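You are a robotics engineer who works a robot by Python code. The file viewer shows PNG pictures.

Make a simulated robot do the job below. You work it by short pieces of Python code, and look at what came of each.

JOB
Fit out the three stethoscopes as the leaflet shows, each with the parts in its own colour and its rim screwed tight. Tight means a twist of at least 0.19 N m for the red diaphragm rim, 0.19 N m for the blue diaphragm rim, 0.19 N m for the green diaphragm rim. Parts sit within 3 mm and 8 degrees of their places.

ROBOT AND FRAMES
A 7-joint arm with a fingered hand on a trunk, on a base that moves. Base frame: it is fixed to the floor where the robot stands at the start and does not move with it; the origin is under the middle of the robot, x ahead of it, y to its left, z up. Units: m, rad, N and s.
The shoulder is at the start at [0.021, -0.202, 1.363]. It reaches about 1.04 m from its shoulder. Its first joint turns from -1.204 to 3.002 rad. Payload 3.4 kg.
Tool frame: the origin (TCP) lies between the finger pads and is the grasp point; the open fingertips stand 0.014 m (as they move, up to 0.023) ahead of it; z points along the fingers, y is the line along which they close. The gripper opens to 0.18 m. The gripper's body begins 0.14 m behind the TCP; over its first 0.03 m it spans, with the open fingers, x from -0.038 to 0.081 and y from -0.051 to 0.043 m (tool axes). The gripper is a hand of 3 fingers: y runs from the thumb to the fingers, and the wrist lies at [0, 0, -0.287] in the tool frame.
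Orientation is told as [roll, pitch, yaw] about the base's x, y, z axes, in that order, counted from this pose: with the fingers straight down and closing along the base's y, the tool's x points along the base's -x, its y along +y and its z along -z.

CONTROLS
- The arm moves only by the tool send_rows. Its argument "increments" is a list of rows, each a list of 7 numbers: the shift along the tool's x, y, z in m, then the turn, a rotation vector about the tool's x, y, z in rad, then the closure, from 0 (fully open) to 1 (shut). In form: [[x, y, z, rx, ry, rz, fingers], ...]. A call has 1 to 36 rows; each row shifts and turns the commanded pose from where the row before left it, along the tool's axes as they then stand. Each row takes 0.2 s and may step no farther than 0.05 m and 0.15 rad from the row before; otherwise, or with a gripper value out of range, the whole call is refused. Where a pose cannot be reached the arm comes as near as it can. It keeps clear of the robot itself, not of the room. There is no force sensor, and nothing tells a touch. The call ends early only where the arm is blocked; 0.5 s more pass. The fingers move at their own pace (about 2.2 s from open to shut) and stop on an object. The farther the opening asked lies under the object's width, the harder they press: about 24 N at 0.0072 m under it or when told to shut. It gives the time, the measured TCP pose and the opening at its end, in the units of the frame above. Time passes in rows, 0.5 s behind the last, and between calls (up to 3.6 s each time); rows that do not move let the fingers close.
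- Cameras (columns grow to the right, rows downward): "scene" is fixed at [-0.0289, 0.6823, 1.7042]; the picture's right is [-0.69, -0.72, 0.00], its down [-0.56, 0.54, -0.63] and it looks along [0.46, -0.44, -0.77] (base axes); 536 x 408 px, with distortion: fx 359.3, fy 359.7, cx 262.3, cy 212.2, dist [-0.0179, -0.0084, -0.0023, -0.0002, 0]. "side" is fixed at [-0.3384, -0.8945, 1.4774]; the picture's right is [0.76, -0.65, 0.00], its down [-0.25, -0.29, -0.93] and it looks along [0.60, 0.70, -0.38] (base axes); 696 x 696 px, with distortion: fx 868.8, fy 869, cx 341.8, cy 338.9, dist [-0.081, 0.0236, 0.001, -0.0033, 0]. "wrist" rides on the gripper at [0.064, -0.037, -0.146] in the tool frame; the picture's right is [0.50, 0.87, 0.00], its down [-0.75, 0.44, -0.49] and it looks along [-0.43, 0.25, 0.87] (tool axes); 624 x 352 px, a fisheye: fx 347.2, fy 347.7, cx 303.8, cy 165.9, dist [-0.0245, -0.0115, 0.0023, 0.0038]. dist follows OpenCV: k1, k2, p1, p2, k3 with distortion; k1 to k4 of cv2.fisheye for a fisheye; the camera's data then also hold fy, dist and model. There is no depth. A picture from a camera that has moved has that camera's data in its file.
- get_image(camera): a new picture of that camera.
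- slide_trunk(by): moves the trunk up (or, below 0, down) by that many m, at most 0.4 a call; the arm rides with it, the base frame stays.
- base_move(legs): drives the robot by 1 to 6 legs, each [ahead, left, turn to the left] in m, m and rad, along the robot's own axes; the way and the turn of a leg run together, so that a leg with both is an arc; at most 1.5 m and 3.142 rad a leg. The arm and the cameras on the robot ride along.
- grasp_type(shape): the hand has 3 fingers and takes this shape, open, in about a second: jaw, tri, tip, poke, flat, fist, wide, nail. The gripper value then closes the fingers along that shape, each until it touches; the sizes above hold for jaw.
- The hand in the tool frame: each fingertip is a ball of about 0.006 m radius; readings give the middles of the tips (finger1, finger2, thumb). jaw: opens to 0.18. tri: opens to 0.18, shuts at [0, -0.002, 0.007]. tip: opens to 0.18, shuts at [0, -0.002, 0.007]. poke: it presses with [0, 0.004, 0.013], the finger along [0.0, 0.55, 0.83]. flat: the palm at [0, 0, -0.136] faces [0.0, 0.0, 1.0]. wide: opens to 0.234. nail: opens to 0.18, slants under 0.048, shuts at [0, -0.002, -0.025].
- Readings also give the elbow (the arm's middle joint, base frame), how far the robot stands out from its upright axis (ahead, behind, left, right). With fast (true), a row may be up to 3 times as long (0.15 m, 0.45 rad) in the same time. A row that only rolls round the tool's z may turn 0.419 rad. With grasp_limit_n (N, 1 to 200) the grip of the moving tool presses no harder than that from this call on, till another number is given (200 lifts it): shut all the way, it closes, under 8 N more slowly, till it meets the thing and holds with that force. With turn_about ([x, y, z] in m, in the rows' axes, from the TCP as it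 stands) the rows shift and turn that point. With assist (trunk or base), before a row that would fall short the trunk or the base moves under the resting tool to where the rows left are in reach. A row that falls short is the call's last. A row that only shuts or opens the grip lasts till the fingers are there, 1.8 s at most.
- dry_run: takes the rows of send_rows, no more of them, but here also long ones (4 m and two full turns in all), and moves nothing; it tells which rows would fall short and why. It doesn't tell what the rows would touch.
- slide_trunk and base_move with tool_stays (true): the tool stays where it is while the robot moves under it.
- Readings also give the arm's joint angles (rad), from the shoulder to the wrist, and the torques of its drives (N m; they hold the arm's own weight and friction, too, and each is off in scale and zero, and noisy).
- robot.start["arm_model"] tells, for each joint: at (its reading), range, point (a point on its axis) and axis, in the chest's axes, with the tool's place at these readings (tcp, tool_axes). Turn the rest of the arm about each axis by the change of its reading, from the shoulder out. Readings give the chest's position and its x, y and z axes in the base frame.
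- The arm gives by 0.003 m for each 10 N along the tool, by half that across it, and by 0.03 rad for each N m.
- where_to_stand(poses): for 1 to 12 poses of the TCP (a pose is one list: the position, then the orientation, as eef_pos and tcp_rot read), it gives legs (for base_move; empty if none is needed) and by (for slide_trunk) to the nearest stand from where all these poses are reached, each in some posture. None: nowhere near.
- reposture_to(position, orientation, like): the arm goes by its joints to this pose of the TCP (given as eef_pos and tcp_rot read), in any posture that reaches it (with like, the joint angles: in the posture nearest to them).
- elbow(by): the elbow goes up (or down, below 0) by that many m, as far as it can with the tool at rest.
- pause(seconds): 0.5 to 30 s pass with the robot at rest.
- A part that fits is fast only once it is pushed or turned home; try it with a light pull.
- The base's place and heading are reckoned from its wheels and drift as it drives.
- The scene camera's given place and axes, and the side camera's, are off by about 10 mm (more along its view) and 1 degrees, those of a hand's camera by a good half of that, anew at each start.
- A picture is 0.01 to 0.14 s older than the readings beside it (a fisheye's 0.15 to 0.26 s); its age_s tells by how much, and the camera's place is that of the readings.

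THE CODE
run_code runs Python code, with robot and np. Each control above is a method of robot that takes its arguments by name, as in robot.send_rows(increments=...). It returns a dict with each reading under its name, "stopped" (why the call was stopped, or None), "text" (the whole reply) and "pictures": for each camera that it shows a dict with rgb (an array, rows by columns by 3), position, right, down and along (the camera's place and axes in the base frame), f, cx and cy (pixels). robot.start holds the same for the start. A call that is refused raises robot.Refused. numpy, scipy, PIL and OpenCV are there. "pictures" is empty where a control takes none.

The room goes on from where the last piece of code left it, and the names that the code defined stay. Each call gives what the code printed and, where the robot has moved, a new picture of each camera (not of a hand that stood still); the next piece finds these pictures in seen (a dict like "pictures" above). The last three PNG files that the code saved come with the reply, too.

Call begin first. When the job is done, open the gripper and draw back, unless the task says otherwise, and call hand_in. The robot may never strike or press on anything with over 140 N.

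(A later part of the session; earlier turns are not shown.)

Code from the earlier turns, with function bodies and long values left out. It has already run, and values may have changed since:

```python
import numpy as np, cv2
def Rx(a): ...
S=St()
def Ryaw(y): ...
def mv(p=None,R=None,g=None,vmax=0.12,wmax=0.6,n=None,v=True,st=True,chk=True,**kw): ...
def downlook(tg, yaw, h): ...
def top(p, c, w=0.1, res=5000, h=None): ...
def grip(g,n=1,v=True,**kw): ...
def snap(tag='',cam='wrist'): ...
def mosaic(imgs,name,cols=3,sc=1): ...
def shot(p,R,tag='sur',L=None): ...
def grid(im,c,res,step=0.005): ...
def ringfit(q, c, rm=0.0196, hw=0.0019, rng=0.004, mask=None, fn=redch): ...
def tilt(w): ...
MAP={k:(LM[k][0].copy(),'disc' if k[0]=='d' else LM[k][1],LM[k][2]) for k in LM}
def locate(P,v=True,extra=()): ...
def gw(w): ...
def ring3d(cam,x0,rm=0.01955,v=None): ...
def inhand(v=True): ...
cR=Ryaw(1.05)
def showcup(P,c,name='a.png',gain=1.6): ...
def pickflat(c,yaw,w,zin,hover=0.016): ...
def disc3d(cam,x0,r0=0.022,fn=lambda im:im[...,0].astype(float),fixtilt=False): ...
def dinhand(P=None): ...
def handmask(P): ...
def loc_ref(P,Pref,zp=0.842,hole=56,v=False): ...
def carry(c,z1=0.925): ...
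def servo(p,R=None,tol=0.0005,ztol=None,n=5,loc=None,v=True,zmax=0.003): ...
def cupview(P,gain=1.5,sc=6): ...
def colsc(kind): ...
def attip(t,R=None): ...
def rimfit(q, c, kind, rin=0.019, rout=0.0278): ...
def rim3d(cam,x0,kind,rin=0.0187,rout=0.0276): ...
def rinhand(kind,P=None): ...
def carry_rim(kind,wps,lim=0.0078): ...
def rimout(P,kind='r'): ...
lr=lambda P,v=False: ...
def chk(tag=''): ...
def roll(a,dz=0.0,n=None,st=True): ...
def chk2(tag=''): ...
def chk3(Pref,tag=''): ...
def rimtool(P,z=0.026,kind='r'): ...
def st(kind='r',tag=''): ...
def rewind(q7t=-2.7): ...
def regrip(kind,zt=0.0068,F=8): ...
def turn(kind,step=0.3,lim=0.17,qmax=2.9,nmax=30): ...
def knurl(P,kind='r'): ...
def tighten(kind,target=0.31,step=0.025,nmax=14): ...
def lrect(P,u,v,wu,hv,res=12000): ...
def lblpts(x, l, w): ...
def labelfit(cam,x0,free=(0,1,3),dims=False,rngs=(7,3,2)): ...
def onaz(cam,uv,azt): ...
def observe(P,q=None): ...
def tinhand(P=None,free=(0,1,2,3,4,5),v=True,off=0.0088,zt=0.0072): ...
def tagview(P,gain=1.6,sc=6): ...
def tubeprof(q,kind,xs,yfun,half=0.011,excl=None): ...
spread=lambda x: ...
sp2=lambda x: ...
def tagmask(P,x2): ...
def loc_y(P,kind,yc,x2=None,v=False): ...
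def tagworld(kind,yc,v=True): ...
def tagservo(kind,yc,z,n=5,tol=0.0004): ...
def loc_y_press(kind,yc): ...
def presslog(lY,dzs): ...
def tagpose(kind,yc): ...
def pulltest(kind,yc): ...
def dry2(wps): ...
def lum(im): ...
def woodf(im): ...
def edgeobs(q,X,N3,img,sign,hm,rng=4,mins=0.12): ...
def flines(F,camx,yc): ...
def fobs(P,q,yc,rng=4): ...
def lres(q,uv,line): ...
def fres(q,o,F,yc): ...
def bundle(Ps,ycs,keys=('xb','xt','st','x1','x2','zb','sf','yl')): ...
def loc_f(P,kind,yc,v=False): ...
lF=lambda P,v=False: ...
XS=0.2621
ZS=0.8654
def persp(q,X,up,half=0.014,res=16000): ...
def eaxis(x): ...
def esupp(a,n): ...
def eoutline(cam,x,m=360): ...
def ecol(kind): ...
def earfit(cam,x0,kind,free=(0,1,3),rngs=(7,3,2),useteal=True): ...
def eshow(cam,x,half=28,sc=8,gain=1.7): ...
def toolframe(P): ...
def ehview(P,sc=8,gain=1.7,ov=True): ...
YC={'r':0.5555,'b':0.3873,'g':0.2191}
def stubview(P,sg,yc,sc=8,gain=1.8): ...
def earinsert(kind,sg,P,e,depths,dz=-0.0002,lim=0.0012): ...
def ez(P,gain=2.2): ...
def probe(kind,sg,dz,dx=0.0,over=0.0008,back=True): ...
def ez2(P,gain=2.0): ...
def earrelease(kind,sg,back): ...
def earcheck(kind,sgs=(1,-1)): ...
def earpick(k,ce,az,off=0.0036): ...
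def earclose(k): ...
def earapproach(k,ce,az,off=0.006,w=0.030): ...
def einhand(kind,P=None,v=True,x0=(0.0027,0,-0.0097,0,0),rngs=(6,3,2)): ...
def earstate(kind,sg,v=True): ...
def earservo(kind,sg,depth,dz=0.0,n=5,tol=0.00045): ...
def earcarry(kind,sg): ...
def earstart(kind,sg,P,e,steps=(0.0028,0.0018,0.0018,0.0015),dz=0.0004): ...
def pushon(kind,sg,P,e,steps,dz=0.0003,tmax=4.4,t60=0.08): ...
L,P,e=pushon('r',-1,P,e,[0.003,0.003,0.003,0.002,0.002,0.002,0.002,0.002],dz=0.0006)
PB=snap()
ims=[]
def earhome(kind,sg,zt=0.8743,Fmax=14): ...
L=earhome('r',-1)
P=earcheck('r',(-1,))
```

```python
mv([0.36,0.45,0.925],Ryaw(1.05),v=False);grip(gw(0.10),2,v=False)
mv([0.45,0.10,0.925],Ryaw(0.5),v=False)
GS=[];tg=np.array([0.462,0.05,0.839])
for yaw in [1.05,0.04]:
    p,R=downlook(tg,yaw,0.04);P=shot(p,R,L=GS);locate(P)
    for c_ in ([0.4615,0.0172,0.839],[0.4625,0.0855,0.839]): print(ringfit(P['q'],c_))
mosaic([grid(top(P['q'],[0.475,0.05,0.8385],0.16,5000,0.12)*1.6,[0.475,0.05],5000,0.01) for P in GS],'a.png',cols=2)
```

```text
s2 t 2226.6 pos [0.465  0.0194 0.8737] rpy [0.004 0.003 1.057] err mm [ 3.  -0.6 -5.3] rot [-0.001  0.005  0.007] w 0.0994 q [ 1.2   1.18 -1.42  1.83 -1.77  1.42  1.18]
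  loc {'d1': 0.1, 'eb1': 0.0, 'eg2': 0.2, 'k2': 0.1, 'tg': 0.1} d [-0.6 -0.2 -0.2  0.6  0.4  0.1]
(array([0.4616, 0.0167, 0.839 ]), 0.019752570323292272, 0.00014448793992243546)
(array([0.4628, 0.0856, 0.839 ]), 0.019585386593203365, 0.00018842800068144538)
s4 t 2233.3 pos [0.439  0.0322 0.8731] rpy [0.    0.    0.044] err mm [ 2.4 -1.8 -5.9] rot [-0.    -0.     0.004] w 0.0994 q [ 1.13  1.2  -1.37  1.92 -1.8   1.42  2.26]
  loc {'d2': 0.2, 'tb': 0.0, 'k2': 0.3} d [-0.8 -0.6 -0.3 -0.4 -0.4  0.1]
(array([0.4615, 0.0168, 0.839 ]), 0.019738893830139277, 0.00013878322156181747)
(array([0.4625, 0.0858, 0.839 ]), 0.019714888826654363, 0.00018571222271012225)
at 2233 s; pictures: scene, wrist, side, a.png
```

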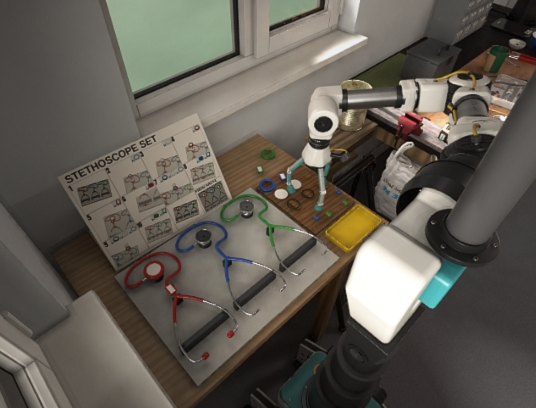

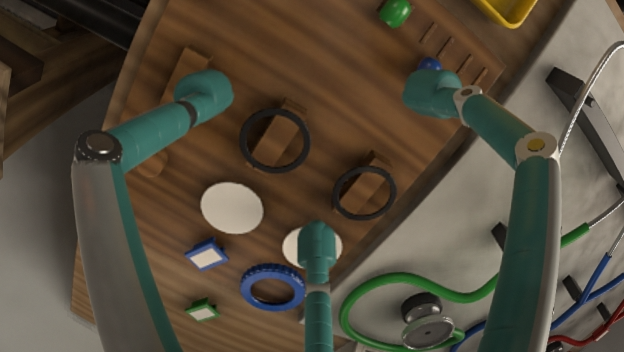

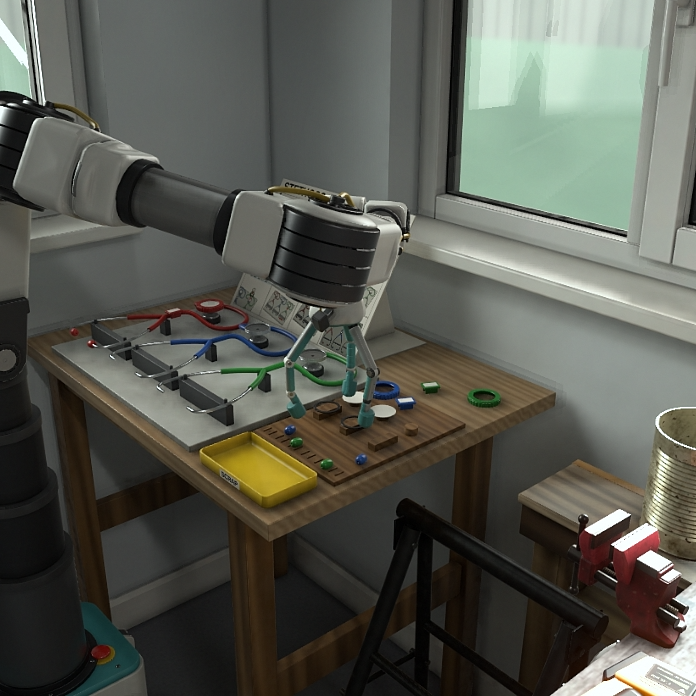

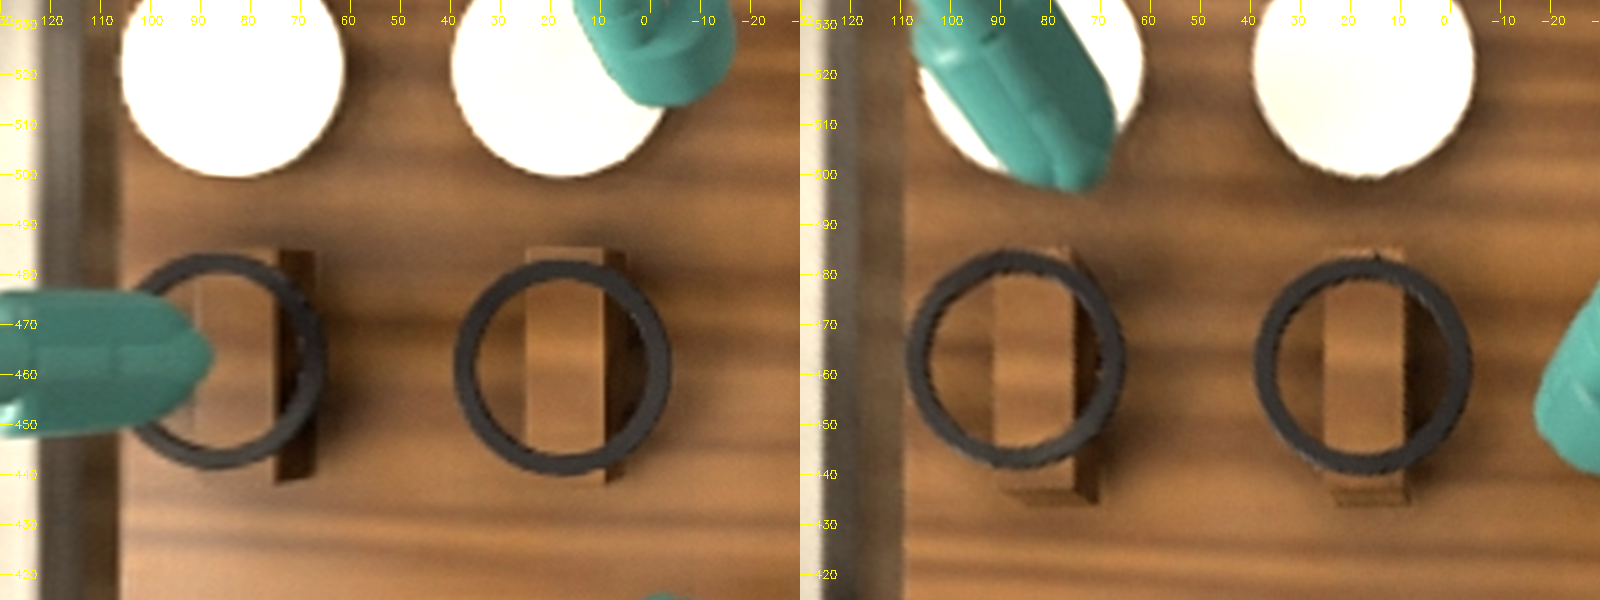

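```python
MAP['k1']=(np.array([0.4626,0.0857,0.8383]),'ring',0.0195)
def ringview(P): return cv2.resize(np.clip(P['rgb'][75:215,245:390]*1.6,0,255).astype(np.uint8),None,fx=3.5,fy=3.5,interpolation=cv2.INTER_LANCZOS4)
gc=np.array([0.4615,0.0168+0.0033,0.839])
P=pickflat(gc,0.04,0.054,0.0090);print(P['tcp'][0]);del MAP['k2']
L=[P];grip(gw(0.046),1,grasp_limit_n=3);P,x=inhand();L.append(P)
for w in [0.0425,0.039]:
    if abs(x[2]-0.009)>0.0025 or np.abs(x[3:]).max()>0.1: print('odd');break
    grip(gw(w),2);P,x=inhand();L.append(P)
mosaic([ringview(p) for p in L],'a.png',cols=2)
```

```text
s1 t 2236.0 pos [0.4645 0.0187 0.9127] rpy [0.    0.    0.044] err mm [ 3.  -1.4 -5.3] rot [-0.    -0.     0.004] w 0.0994 q [ 1.24  1.2  -1.37  1.86 -1.73  1.49  2.19]
  servo err mm [-2.94  1.31  4.74] mrad [ 0.3 -1.5 -5.3]
  servo err mm [-0.91 -0.09  0.38] mrad [-0.2  0.3 -4.6]
  servo err mm [0.28 0.32 0.6 ] mrad [-0.2 -0.2 -5.4]
  servo err mm [ 0.31  0.08 -0.68] mrad [-0.5 -0.6 -4.6]
  servo err mm [-0.51  0.12  0.97] mrad [-0.7  0.3 -4.7]
  servo err mm [ 0.56  0.59 -0.14] mrad [ 0.4  0.1 -3.8]
  servo err mm [ 0.15 -0.45  0.21] mrad [-0.9 -0.1 -5.1]
  loc {'d2': 0.1, 'tb': 0.1, 'eb1': 0.5} d [-0.3  0.3 -0.5 -0.6 -0.4  0.3]
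[0.4614 0.0205 0.8478]
g 0.7444444444444445 w 0.0479 [[0.0262, 0.015, 0.0076], [-0.0266, 0.0153, 0.0075], [0.0004, -0.0303, 0.0066]]
ring in hand mm [-0.1 -0.3  8.7] tilt [ 0.025 -0.049] -2.1 w 0.0479
g 0.7638888888888888 w 0.043 [[0.0226, 0.0134, 0.0072], [-0.0229, 0.0128, 0.0074], [-0.0003, -0.0265, 0.007]]
ring in hand mm [0.  0.5 8.3] tilt [ 0.045 -0.052] -1.95 w 0.043
g 0.7833333333333333 w 0.0431 [[0.0226, 0.0134, 0.0072], [-0.0229, 0.0128, 0.0074], [0.0002, -0.0265, 0.0064]]
ring in hand mm [-0.6  0.5  8.9] tilt [ 0.055 -0.03 ] -2.02 w 0.0431
at 2264 s; pictures: scene, wrist, side, a.png
```

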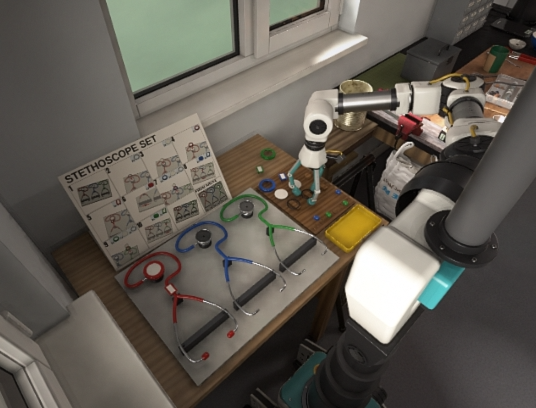

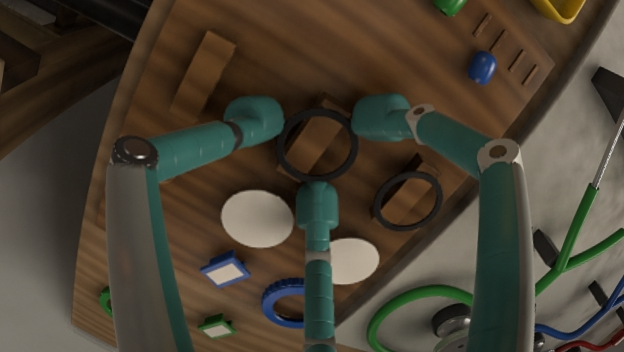

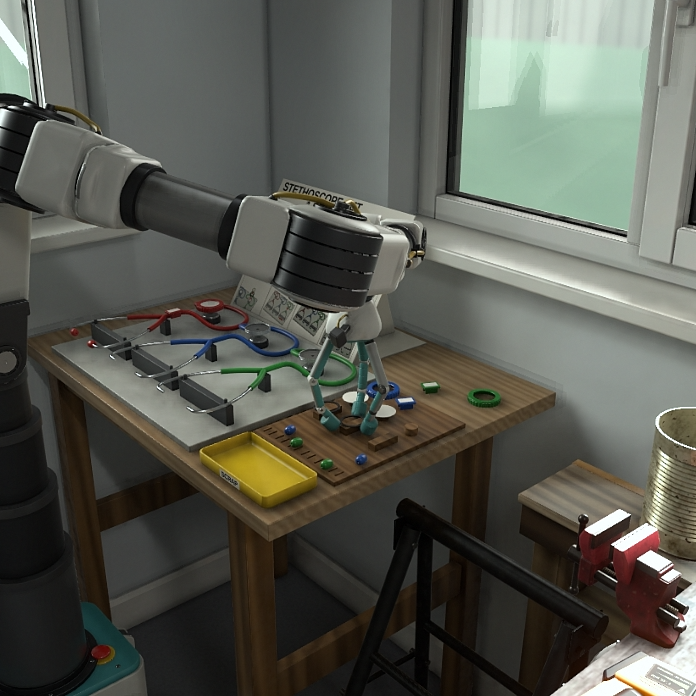

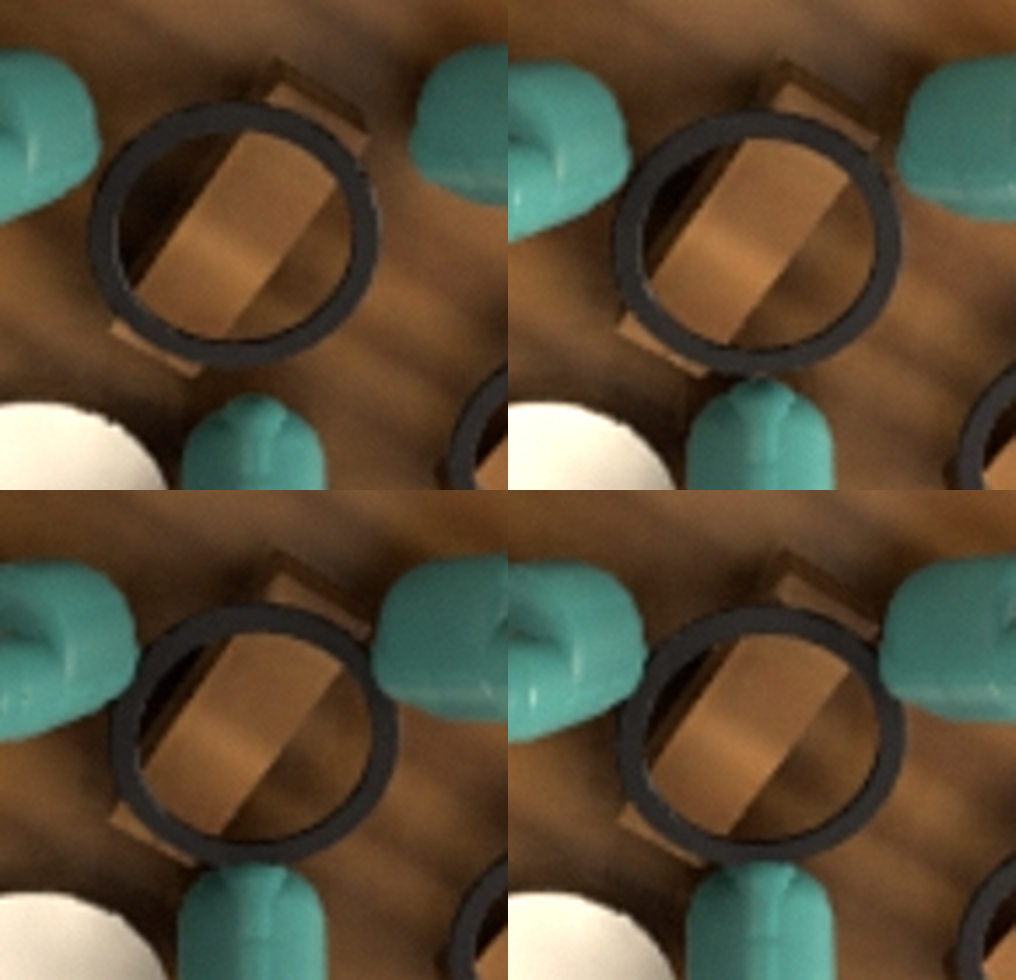

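```python
mv(S.p+[0,0,0.004],n=5,v=False);P1,x=inhand()
S.r=robot.pause(seconds=10);P2,x2=inhand()
ok=abs(x2[2]-0.0088)<0.0013 and np.abs(x2[3:]).max()<0.1
if ok:
    c=MAP['chb'][0];carry(c);inhand()
    mv([c[0],c[1],0.895],cR,vmax=0.04);P,x=inhand();locate(P);print(P['tcp'][0]);showcup(P,c,'b.png')
mosaic([ringview(p) for p in [P1,P2]],'a.png',cols=2)
```

```text
ring in hand mm [-0.5  0.3  8.7] tilt [ 0.02  -0.021] -1.92 w 0.0433
ring in hand mm [-0.3  0.2  7.6] tilt [ 0.101 -0.014] -2.07 w 0.0426
at 2278 s; pictures: scene, wrist, side, a.png
```

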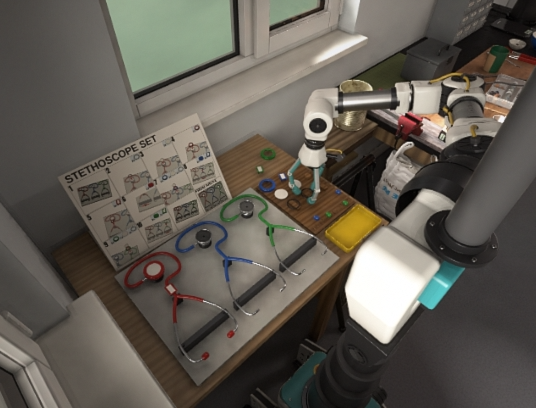

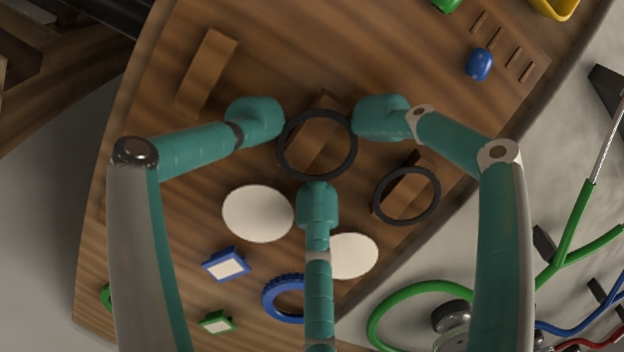

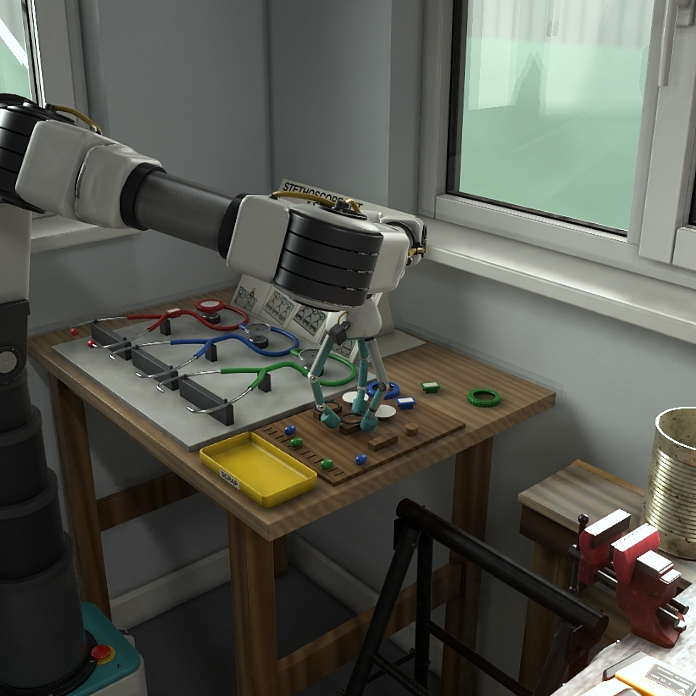

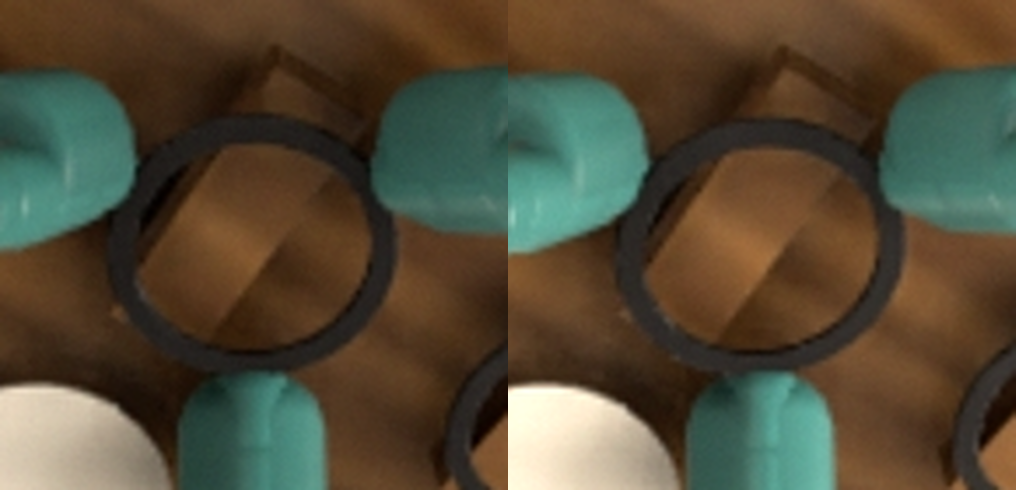

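```python
L=[P1,P2]
for t_ in [0,4]:
    if t_: S.r=robot.pause(seconds=t_)
    P,x=inhand();L.append(P);print(S.r['fingertips'])
mosaic([ringview(p) for p in L],'a.png',cols=2)
```

```text
ring in hand mm [-0.2  0.2  7.5] tilt [ 0.111 -0.021] -2.02 w 0.0426
[[0.0223, 0.0128, 0.0066], [-0.0226, 0.0131, 0.0069], [-0.0001, -0.0265, 0.0061]]
ring in hand mm [-0.4  0.1  8.3] tilt [ 0.084 -0.04 ] -2.04 w 0.0419
[[0.0221, 0.0133, 0.0073], [-0.022, 0.0127, 0.0073], [0.0003, -0.0266, 0.0076]]
at 2282 s; pictures: scene, wrist, side, a.png
```

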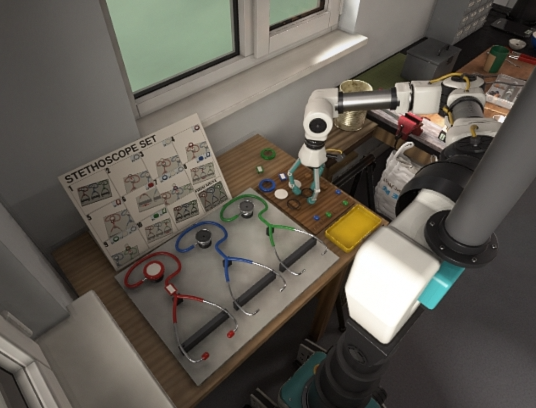

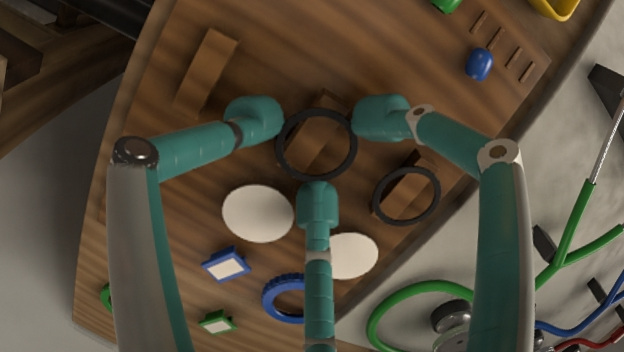

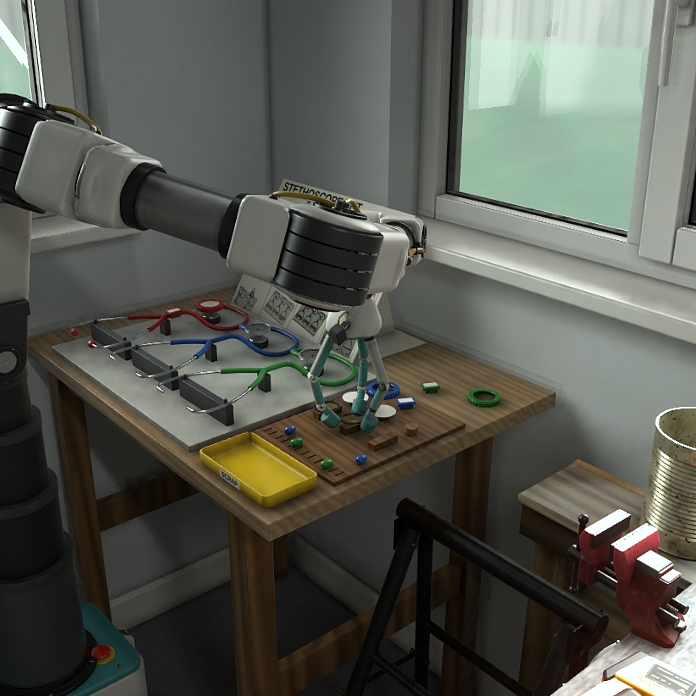

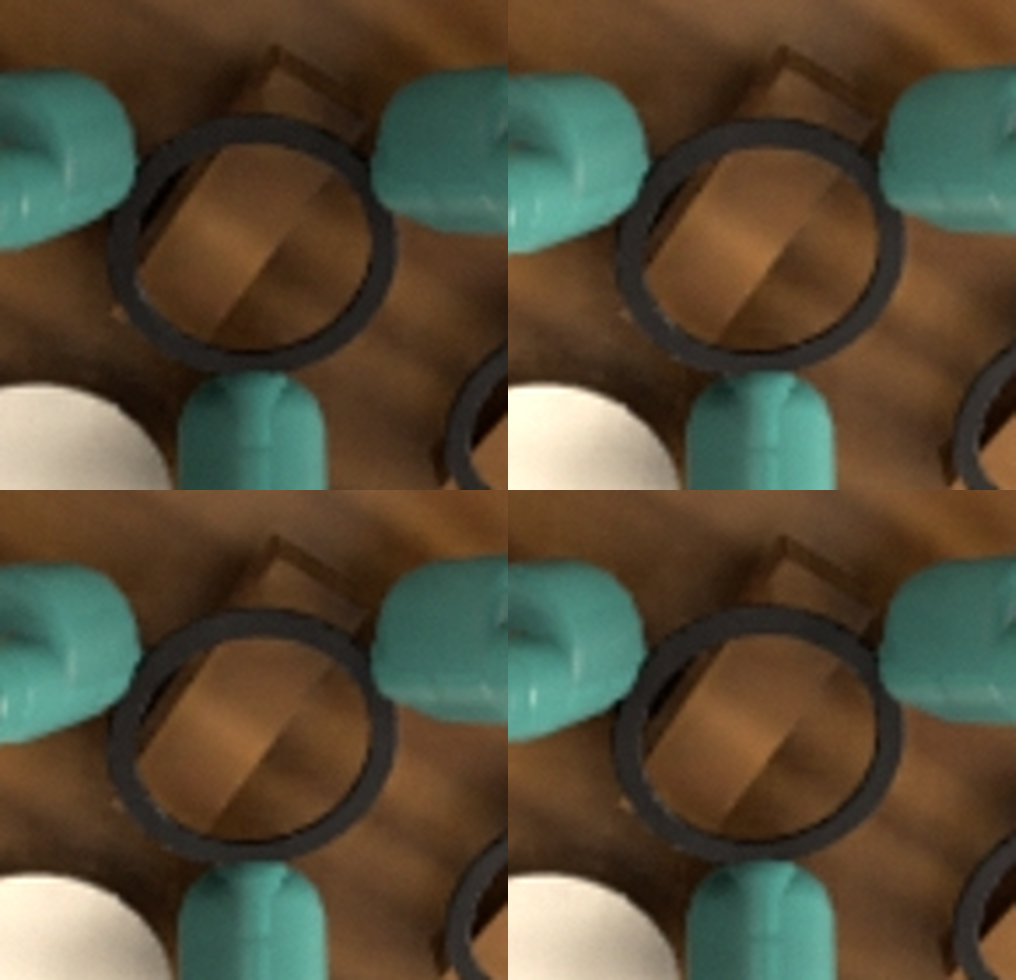

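```python
mv(S.p-[0,0,0.004],n=5,v=False);inhand()
for w in [0.0425,0.046,0.050]: grip(gw(w),2,v=False)
P=snap();locate(P);rf=ringfit(P['q'],[0.4615,0.0203,0.839]);print(rf)
gp=np.array([0.4615,0.0203,0.839+0.0096]);mv(S.p+[0,0,0.0008],n=3,v=False);P=servo(gp,Ryaw(0.04),tol=0.0007,ztol=0.00035,n=7,zmax=0.001)
L=[inhand()[0]]
for w in [0.046,0.0425,0.039]:
    grip(gw(w),2,v=False);P,x=inhand();L.append(P)
mv(S.p+[0,0,0.004],n=5,v=False);P1,x=inhand()
for i in range(2): S.r=robot.pause(seconds=10);P2,x2=inhand()
mosaic([ringview(p) for p in [L[0],L[-1],P1,P2]],'a.png',cols=2)
```

```text
ring in hand mm [ 0.  -0.1  7.2] tilt [ 0.11  -0.031] -2.04 w 0.0427
  loc {'d2': 0.1, 'tb': 0.1, 'eb1': 0.6} d [-1.6 -0.3 -0.1 -0.5 -0.4  0.9]
(array([0.4615, 0.0196, 0.839 ]), 0.019779453303408315, 0.00019559013584560803)
  servo err mm [-0.42  0.51  0.24] mrad [-1.4 -0.4 -5.1]
ring in hand mm [0.4 0.7 9.5] tilt [ 0.007 -0.025] -2.12 w 0.0499
ring in hand mm [ 0.1 -0.2 10.3] tilt [ 0.016 -0.084] -2.15 w 0.0449
ring in hand mm [-0.1 -4.   5.8] tilt [ 0.312 -0.002] -2.33 w 0.0422
ring in hand mm [-0.6 -3.2  5.2] tilt [ 0.383 -0.006] -2.32 w 0.0375
ring in hand mm [-0.6  0.2  8.2] tilt [ 0.166 -0.049] -1.13 w 0.0375
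ring in hand mm [-0.2 -0.9 10.1] tilt [0.381 0.005] -2.23 w 0.0375
ring in hand mm [-0.2 -0.8 10.2] tilt [0.378 0.004] -2.23 w 0.0375
at 2322 s; pictures: scene, wrist, side, a.png
```

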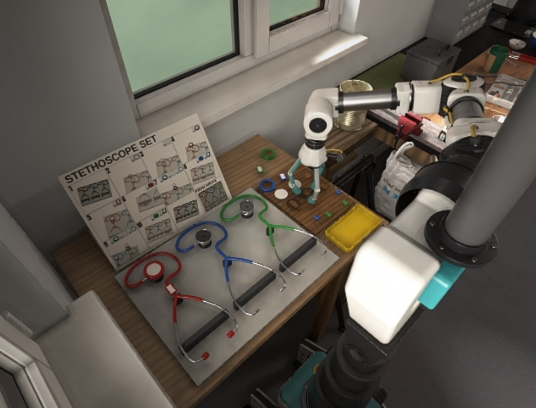

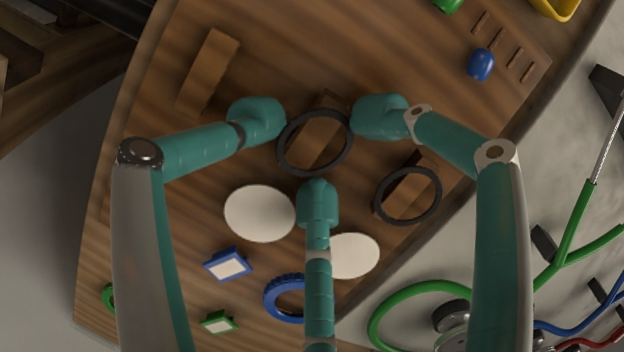

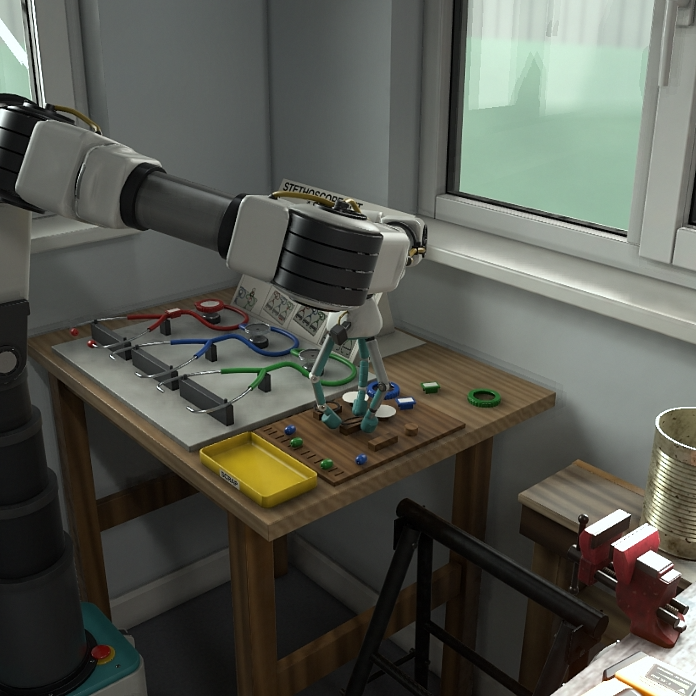

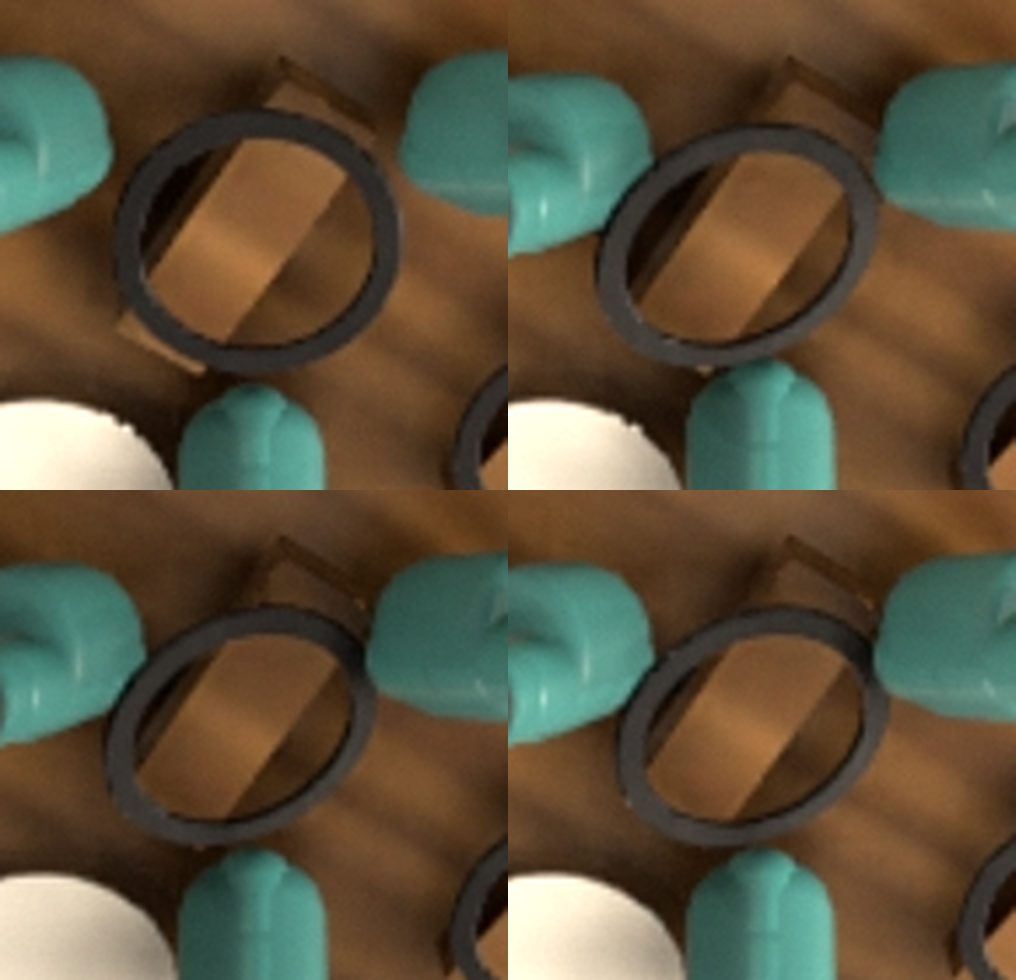

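```python
L=[]
for w in [0.0422,0.0455,0.049,0.054]:
    grip(gw(w),2,v=False);P=snap();L.append(P)
locate(P);print(ringfit(P['q'],[0.4615,0.0203,0.839],rng=0.006));x,c_=ring3d(P['q'],[[0.4615,0.0203,0.839,0,0],[0.4615,0.018,0.839,0,0],[0.4615,0.023,0.838,-0.3,0]]);print(np.round(x,4),c_)
mosaic([ringview(p) for p in L],'a.png',cols=2)
```

```text
loc {'d2': 0.1, 'tb': 0.3, 'eb1': 0.3, 'tg': 0.2} d [ 0.3  0.6 -0.4 -0.5  1.   1.7]
(array([0.4629, 0.018 , 0.839 ]), 0.01969442986316595, 0.00014720957052713826)
[ 0.463   0.019   0.8387 -0.0002 -0.0173] -2.047368737969571
at 2328 s; pictures: scene, wrist, side, a.png
```

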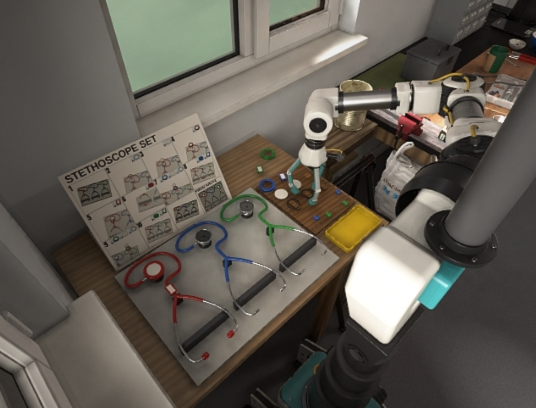

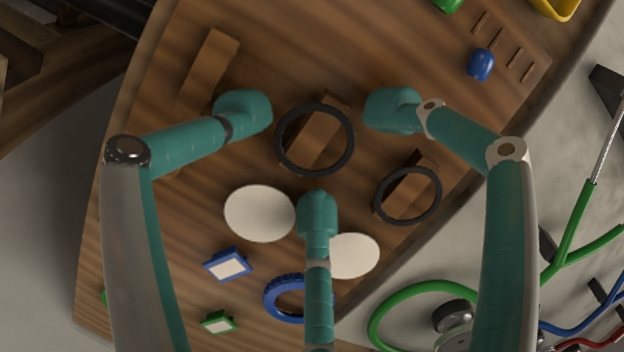

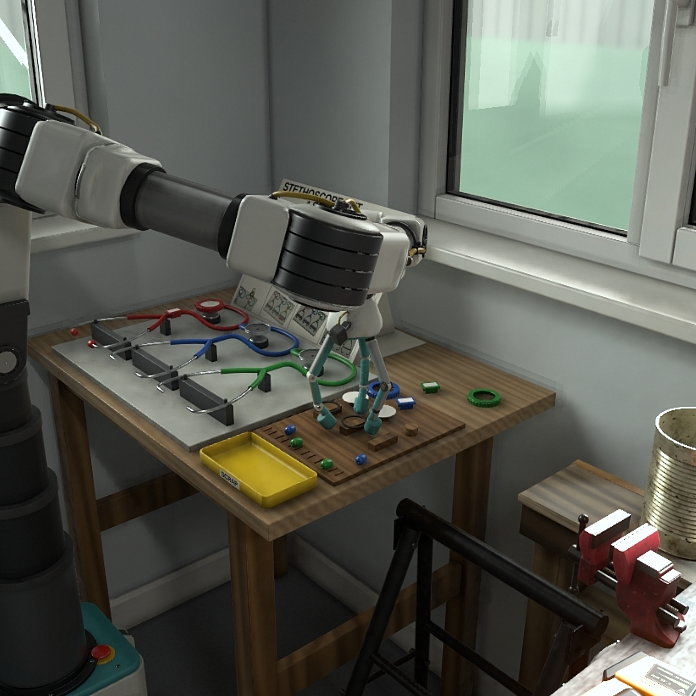

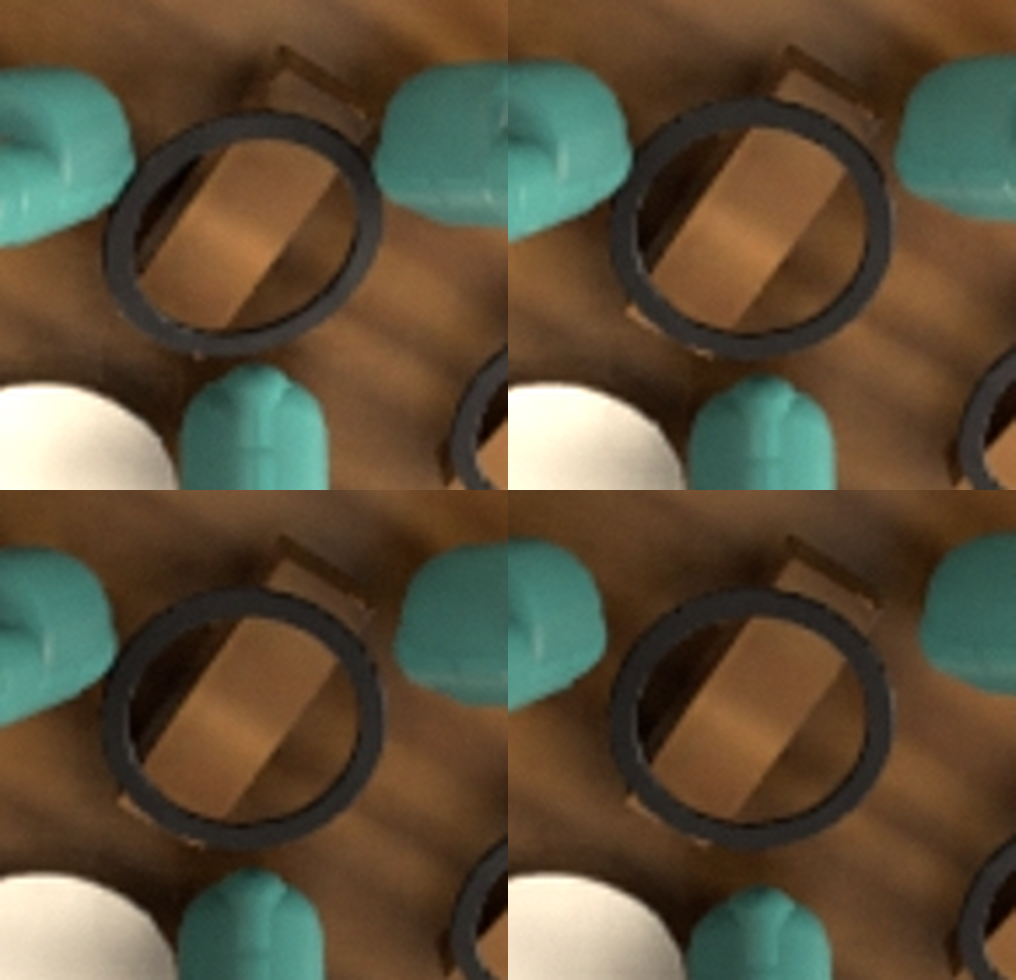

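```python
def ringgrab(gc,gR,zin=0.0087,F=2,ws=(0.0495,0.0458,0.0422)):
    gp=np.array(gc)+[0,0,zin];P=servo(gp,gR,tol=0.0007,ztol=0.00035,n=7,zmax=0.002);LL=[]
    for w in ws:
        grip(gw(w),2,v=False,grasp_limit_n=F);P,x=inhand();LL.append(P)
        if np.abs(x[3:]).max()>0.14: print('tilted');return LL,False
    mv(S.p+[0,0,0.003],n=6,v=False);P,x=inhand();LL.append(P)
    for i in range(2):
        S.r=robot.pause(seconds=8);P,x=inhand();LL.append(P);print(np.round(np.hypot(*np.array(S.r['fingertips'])[:,:2].T)*1000,1))
    return LL,True
gR=Rx(-0.03)@Ryaw(0.04)
mv(S.p+[0.0005,0,-0.0045],gR,n=6,v=False)
L,ok=ringgrab([0.4620,0.0203,0.839],gR)
mosaic([ringview(p) for p in L],'a.png',cols=3)
```

```text
servo err mm [-0.9  -0.27 -0.53] mrad [-4.  -1.8 -3. ]
  servo err mm [ 0.09  0.59 -0.06] mrad [-5.3 -1.9 -3.2]
ring in hand mm [-1.  -0.5  9.1] tilt [-0.001 -0.046] -2.07 w 0.0491
ring in hand mm [-0.6  0.8  9.9] tilt [-0.02  -0.063] -2.03 w 0.0467
ring in hand mm [0.4 0.6 7.9] tilt [ 0.02  -0.043] -1.98 w 0.041
ring in hand mm [0.2 1.  8.4] tilt [ 0.005 -0.027] -2.04 w 0.0408
ring in hand mm [0.2 1.  8.5] tilt [ 0.008 -0.031] -2.09 w 0.0408
[28.6 27.3 26.6]
ring in hand mm [0.2 1.  8.5] tilt [ 0.006 -0.03 ] -2.05 w 0.0408
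[28.6 27.3 26.6]
at 2359 s; pictures: scene, wrist, side, a.png
```

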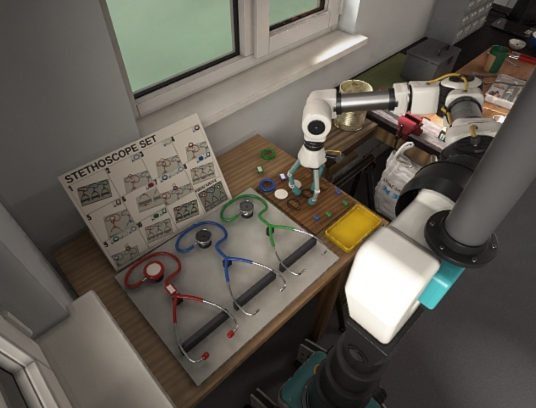

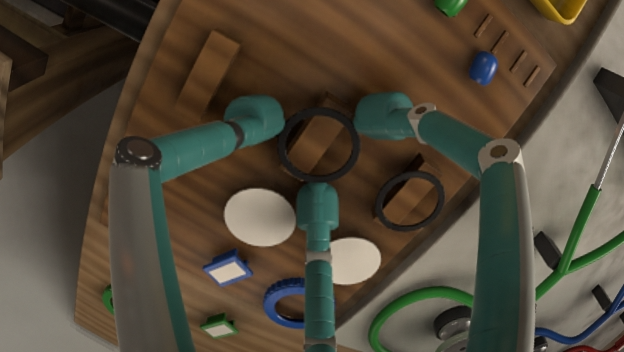

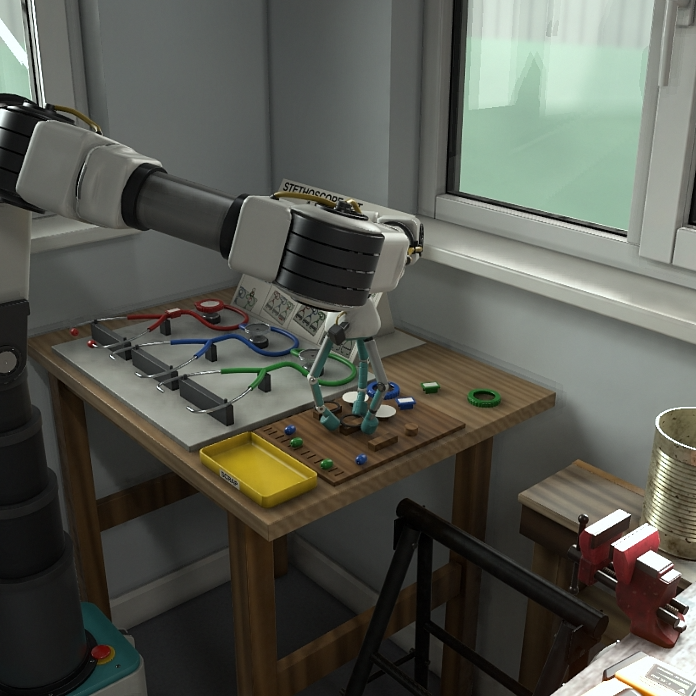

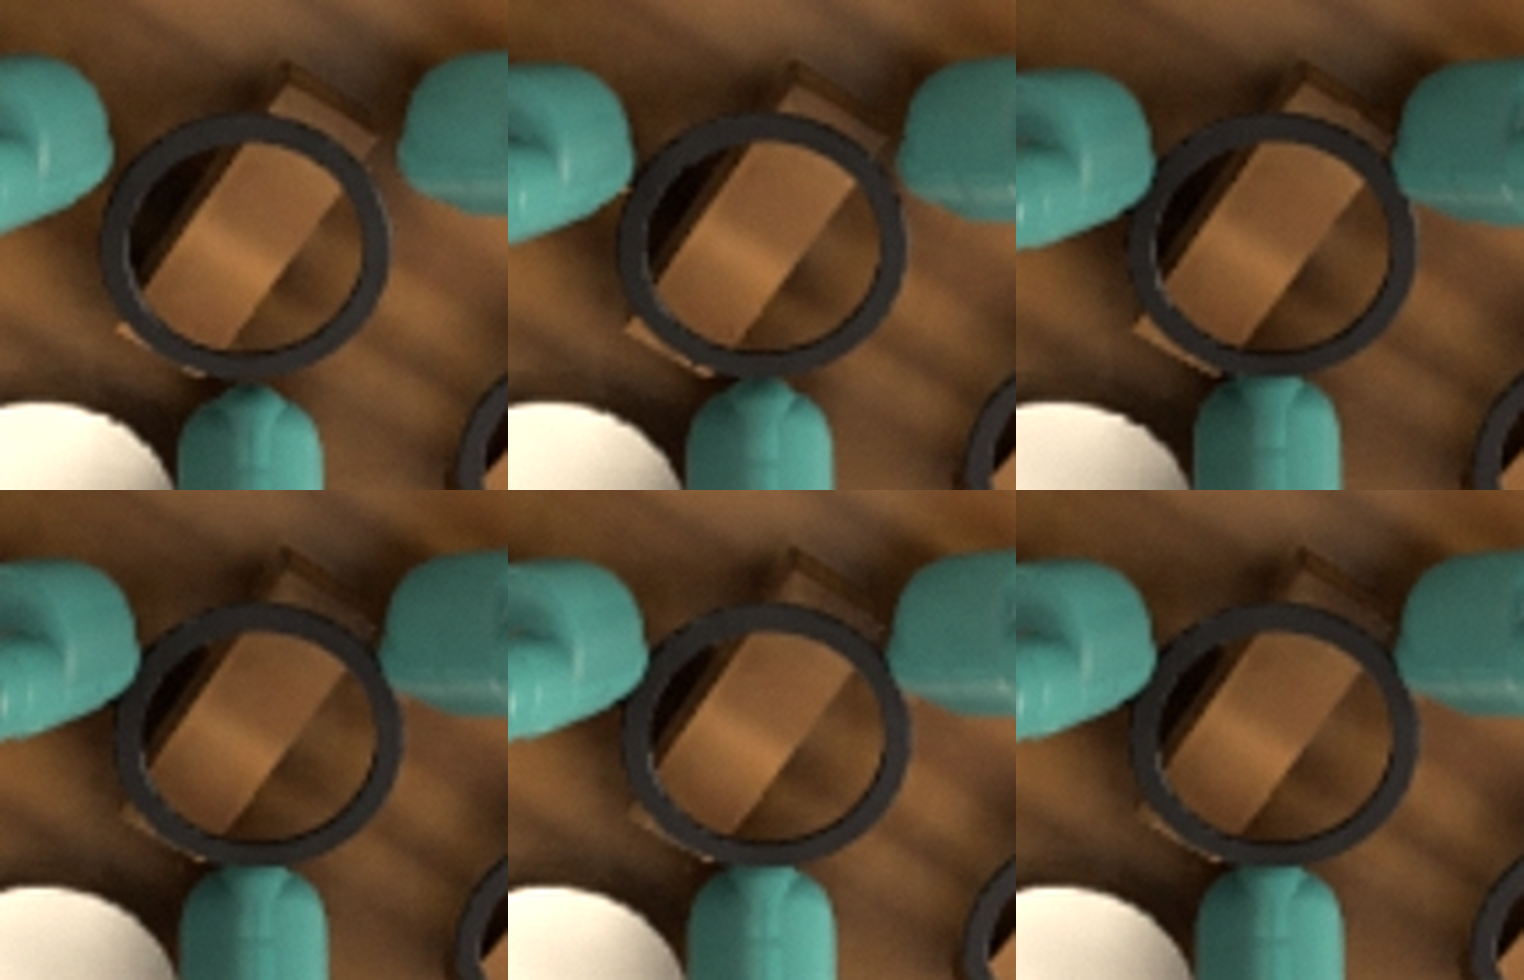

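```python
mv(S.p+[0,0,0.003],n=2,v=False);mv(S.p-[0,0,0.003],n=2,v=False);P,x=inhand()
ok=abs(x[2]-0.0086)<0.0008 and np.abs(x[3:]).max()<0.07
if ok:
    c=MAP['chb'][0];mv([S.p[0],S.p[1],0.91],vmax=0.04,v=False);inhand()
    mv([c[0],c[1],0.912],cR,vmax=0.07,wmax=0.3,v=False);inhand()
    mv([c[0],c[1],0.896],cR,vmax=0.03);P,x=inhand();locate(P);print(P['tcp'][0]);showcup(P,c,'b.png')
```

```text
ring in hand mm [0.3 0.9 8.1] tilt [ 0.003 -0.013] -2.11 w 0.0408
ring in hand mm [0.4 0.5 7.1] tilt [-0.031  0.041] -1.9 w 0.0408
ring in hand mm [0.1 0.5 4.6] tilt [0.087 0.076] -1.32 w 0.0408
s3 t 2383.8 pos [0.5408 0.3872 0.8916] rpy [0.001 0.002 1.052] err mm [ 0.9 -0.  -4.4] rot [-0.001  0.002  0.002] w 0.0408 q [ 1.32  0.27 -1.46  1.38 -1.83  1.56  1.62]
ring in hand mm [-0.2  1.2  5.6] tilt [0.079 0.065] -1.24 w 0.0408
  loc {'chb': 0.1} d [-0.9 -0.2 -0.3  0.3 -0.6  0.3]
[0.5414 0.3869 0.8918]
at 2384 s; pictures: scene, wrist, side, b.png
```

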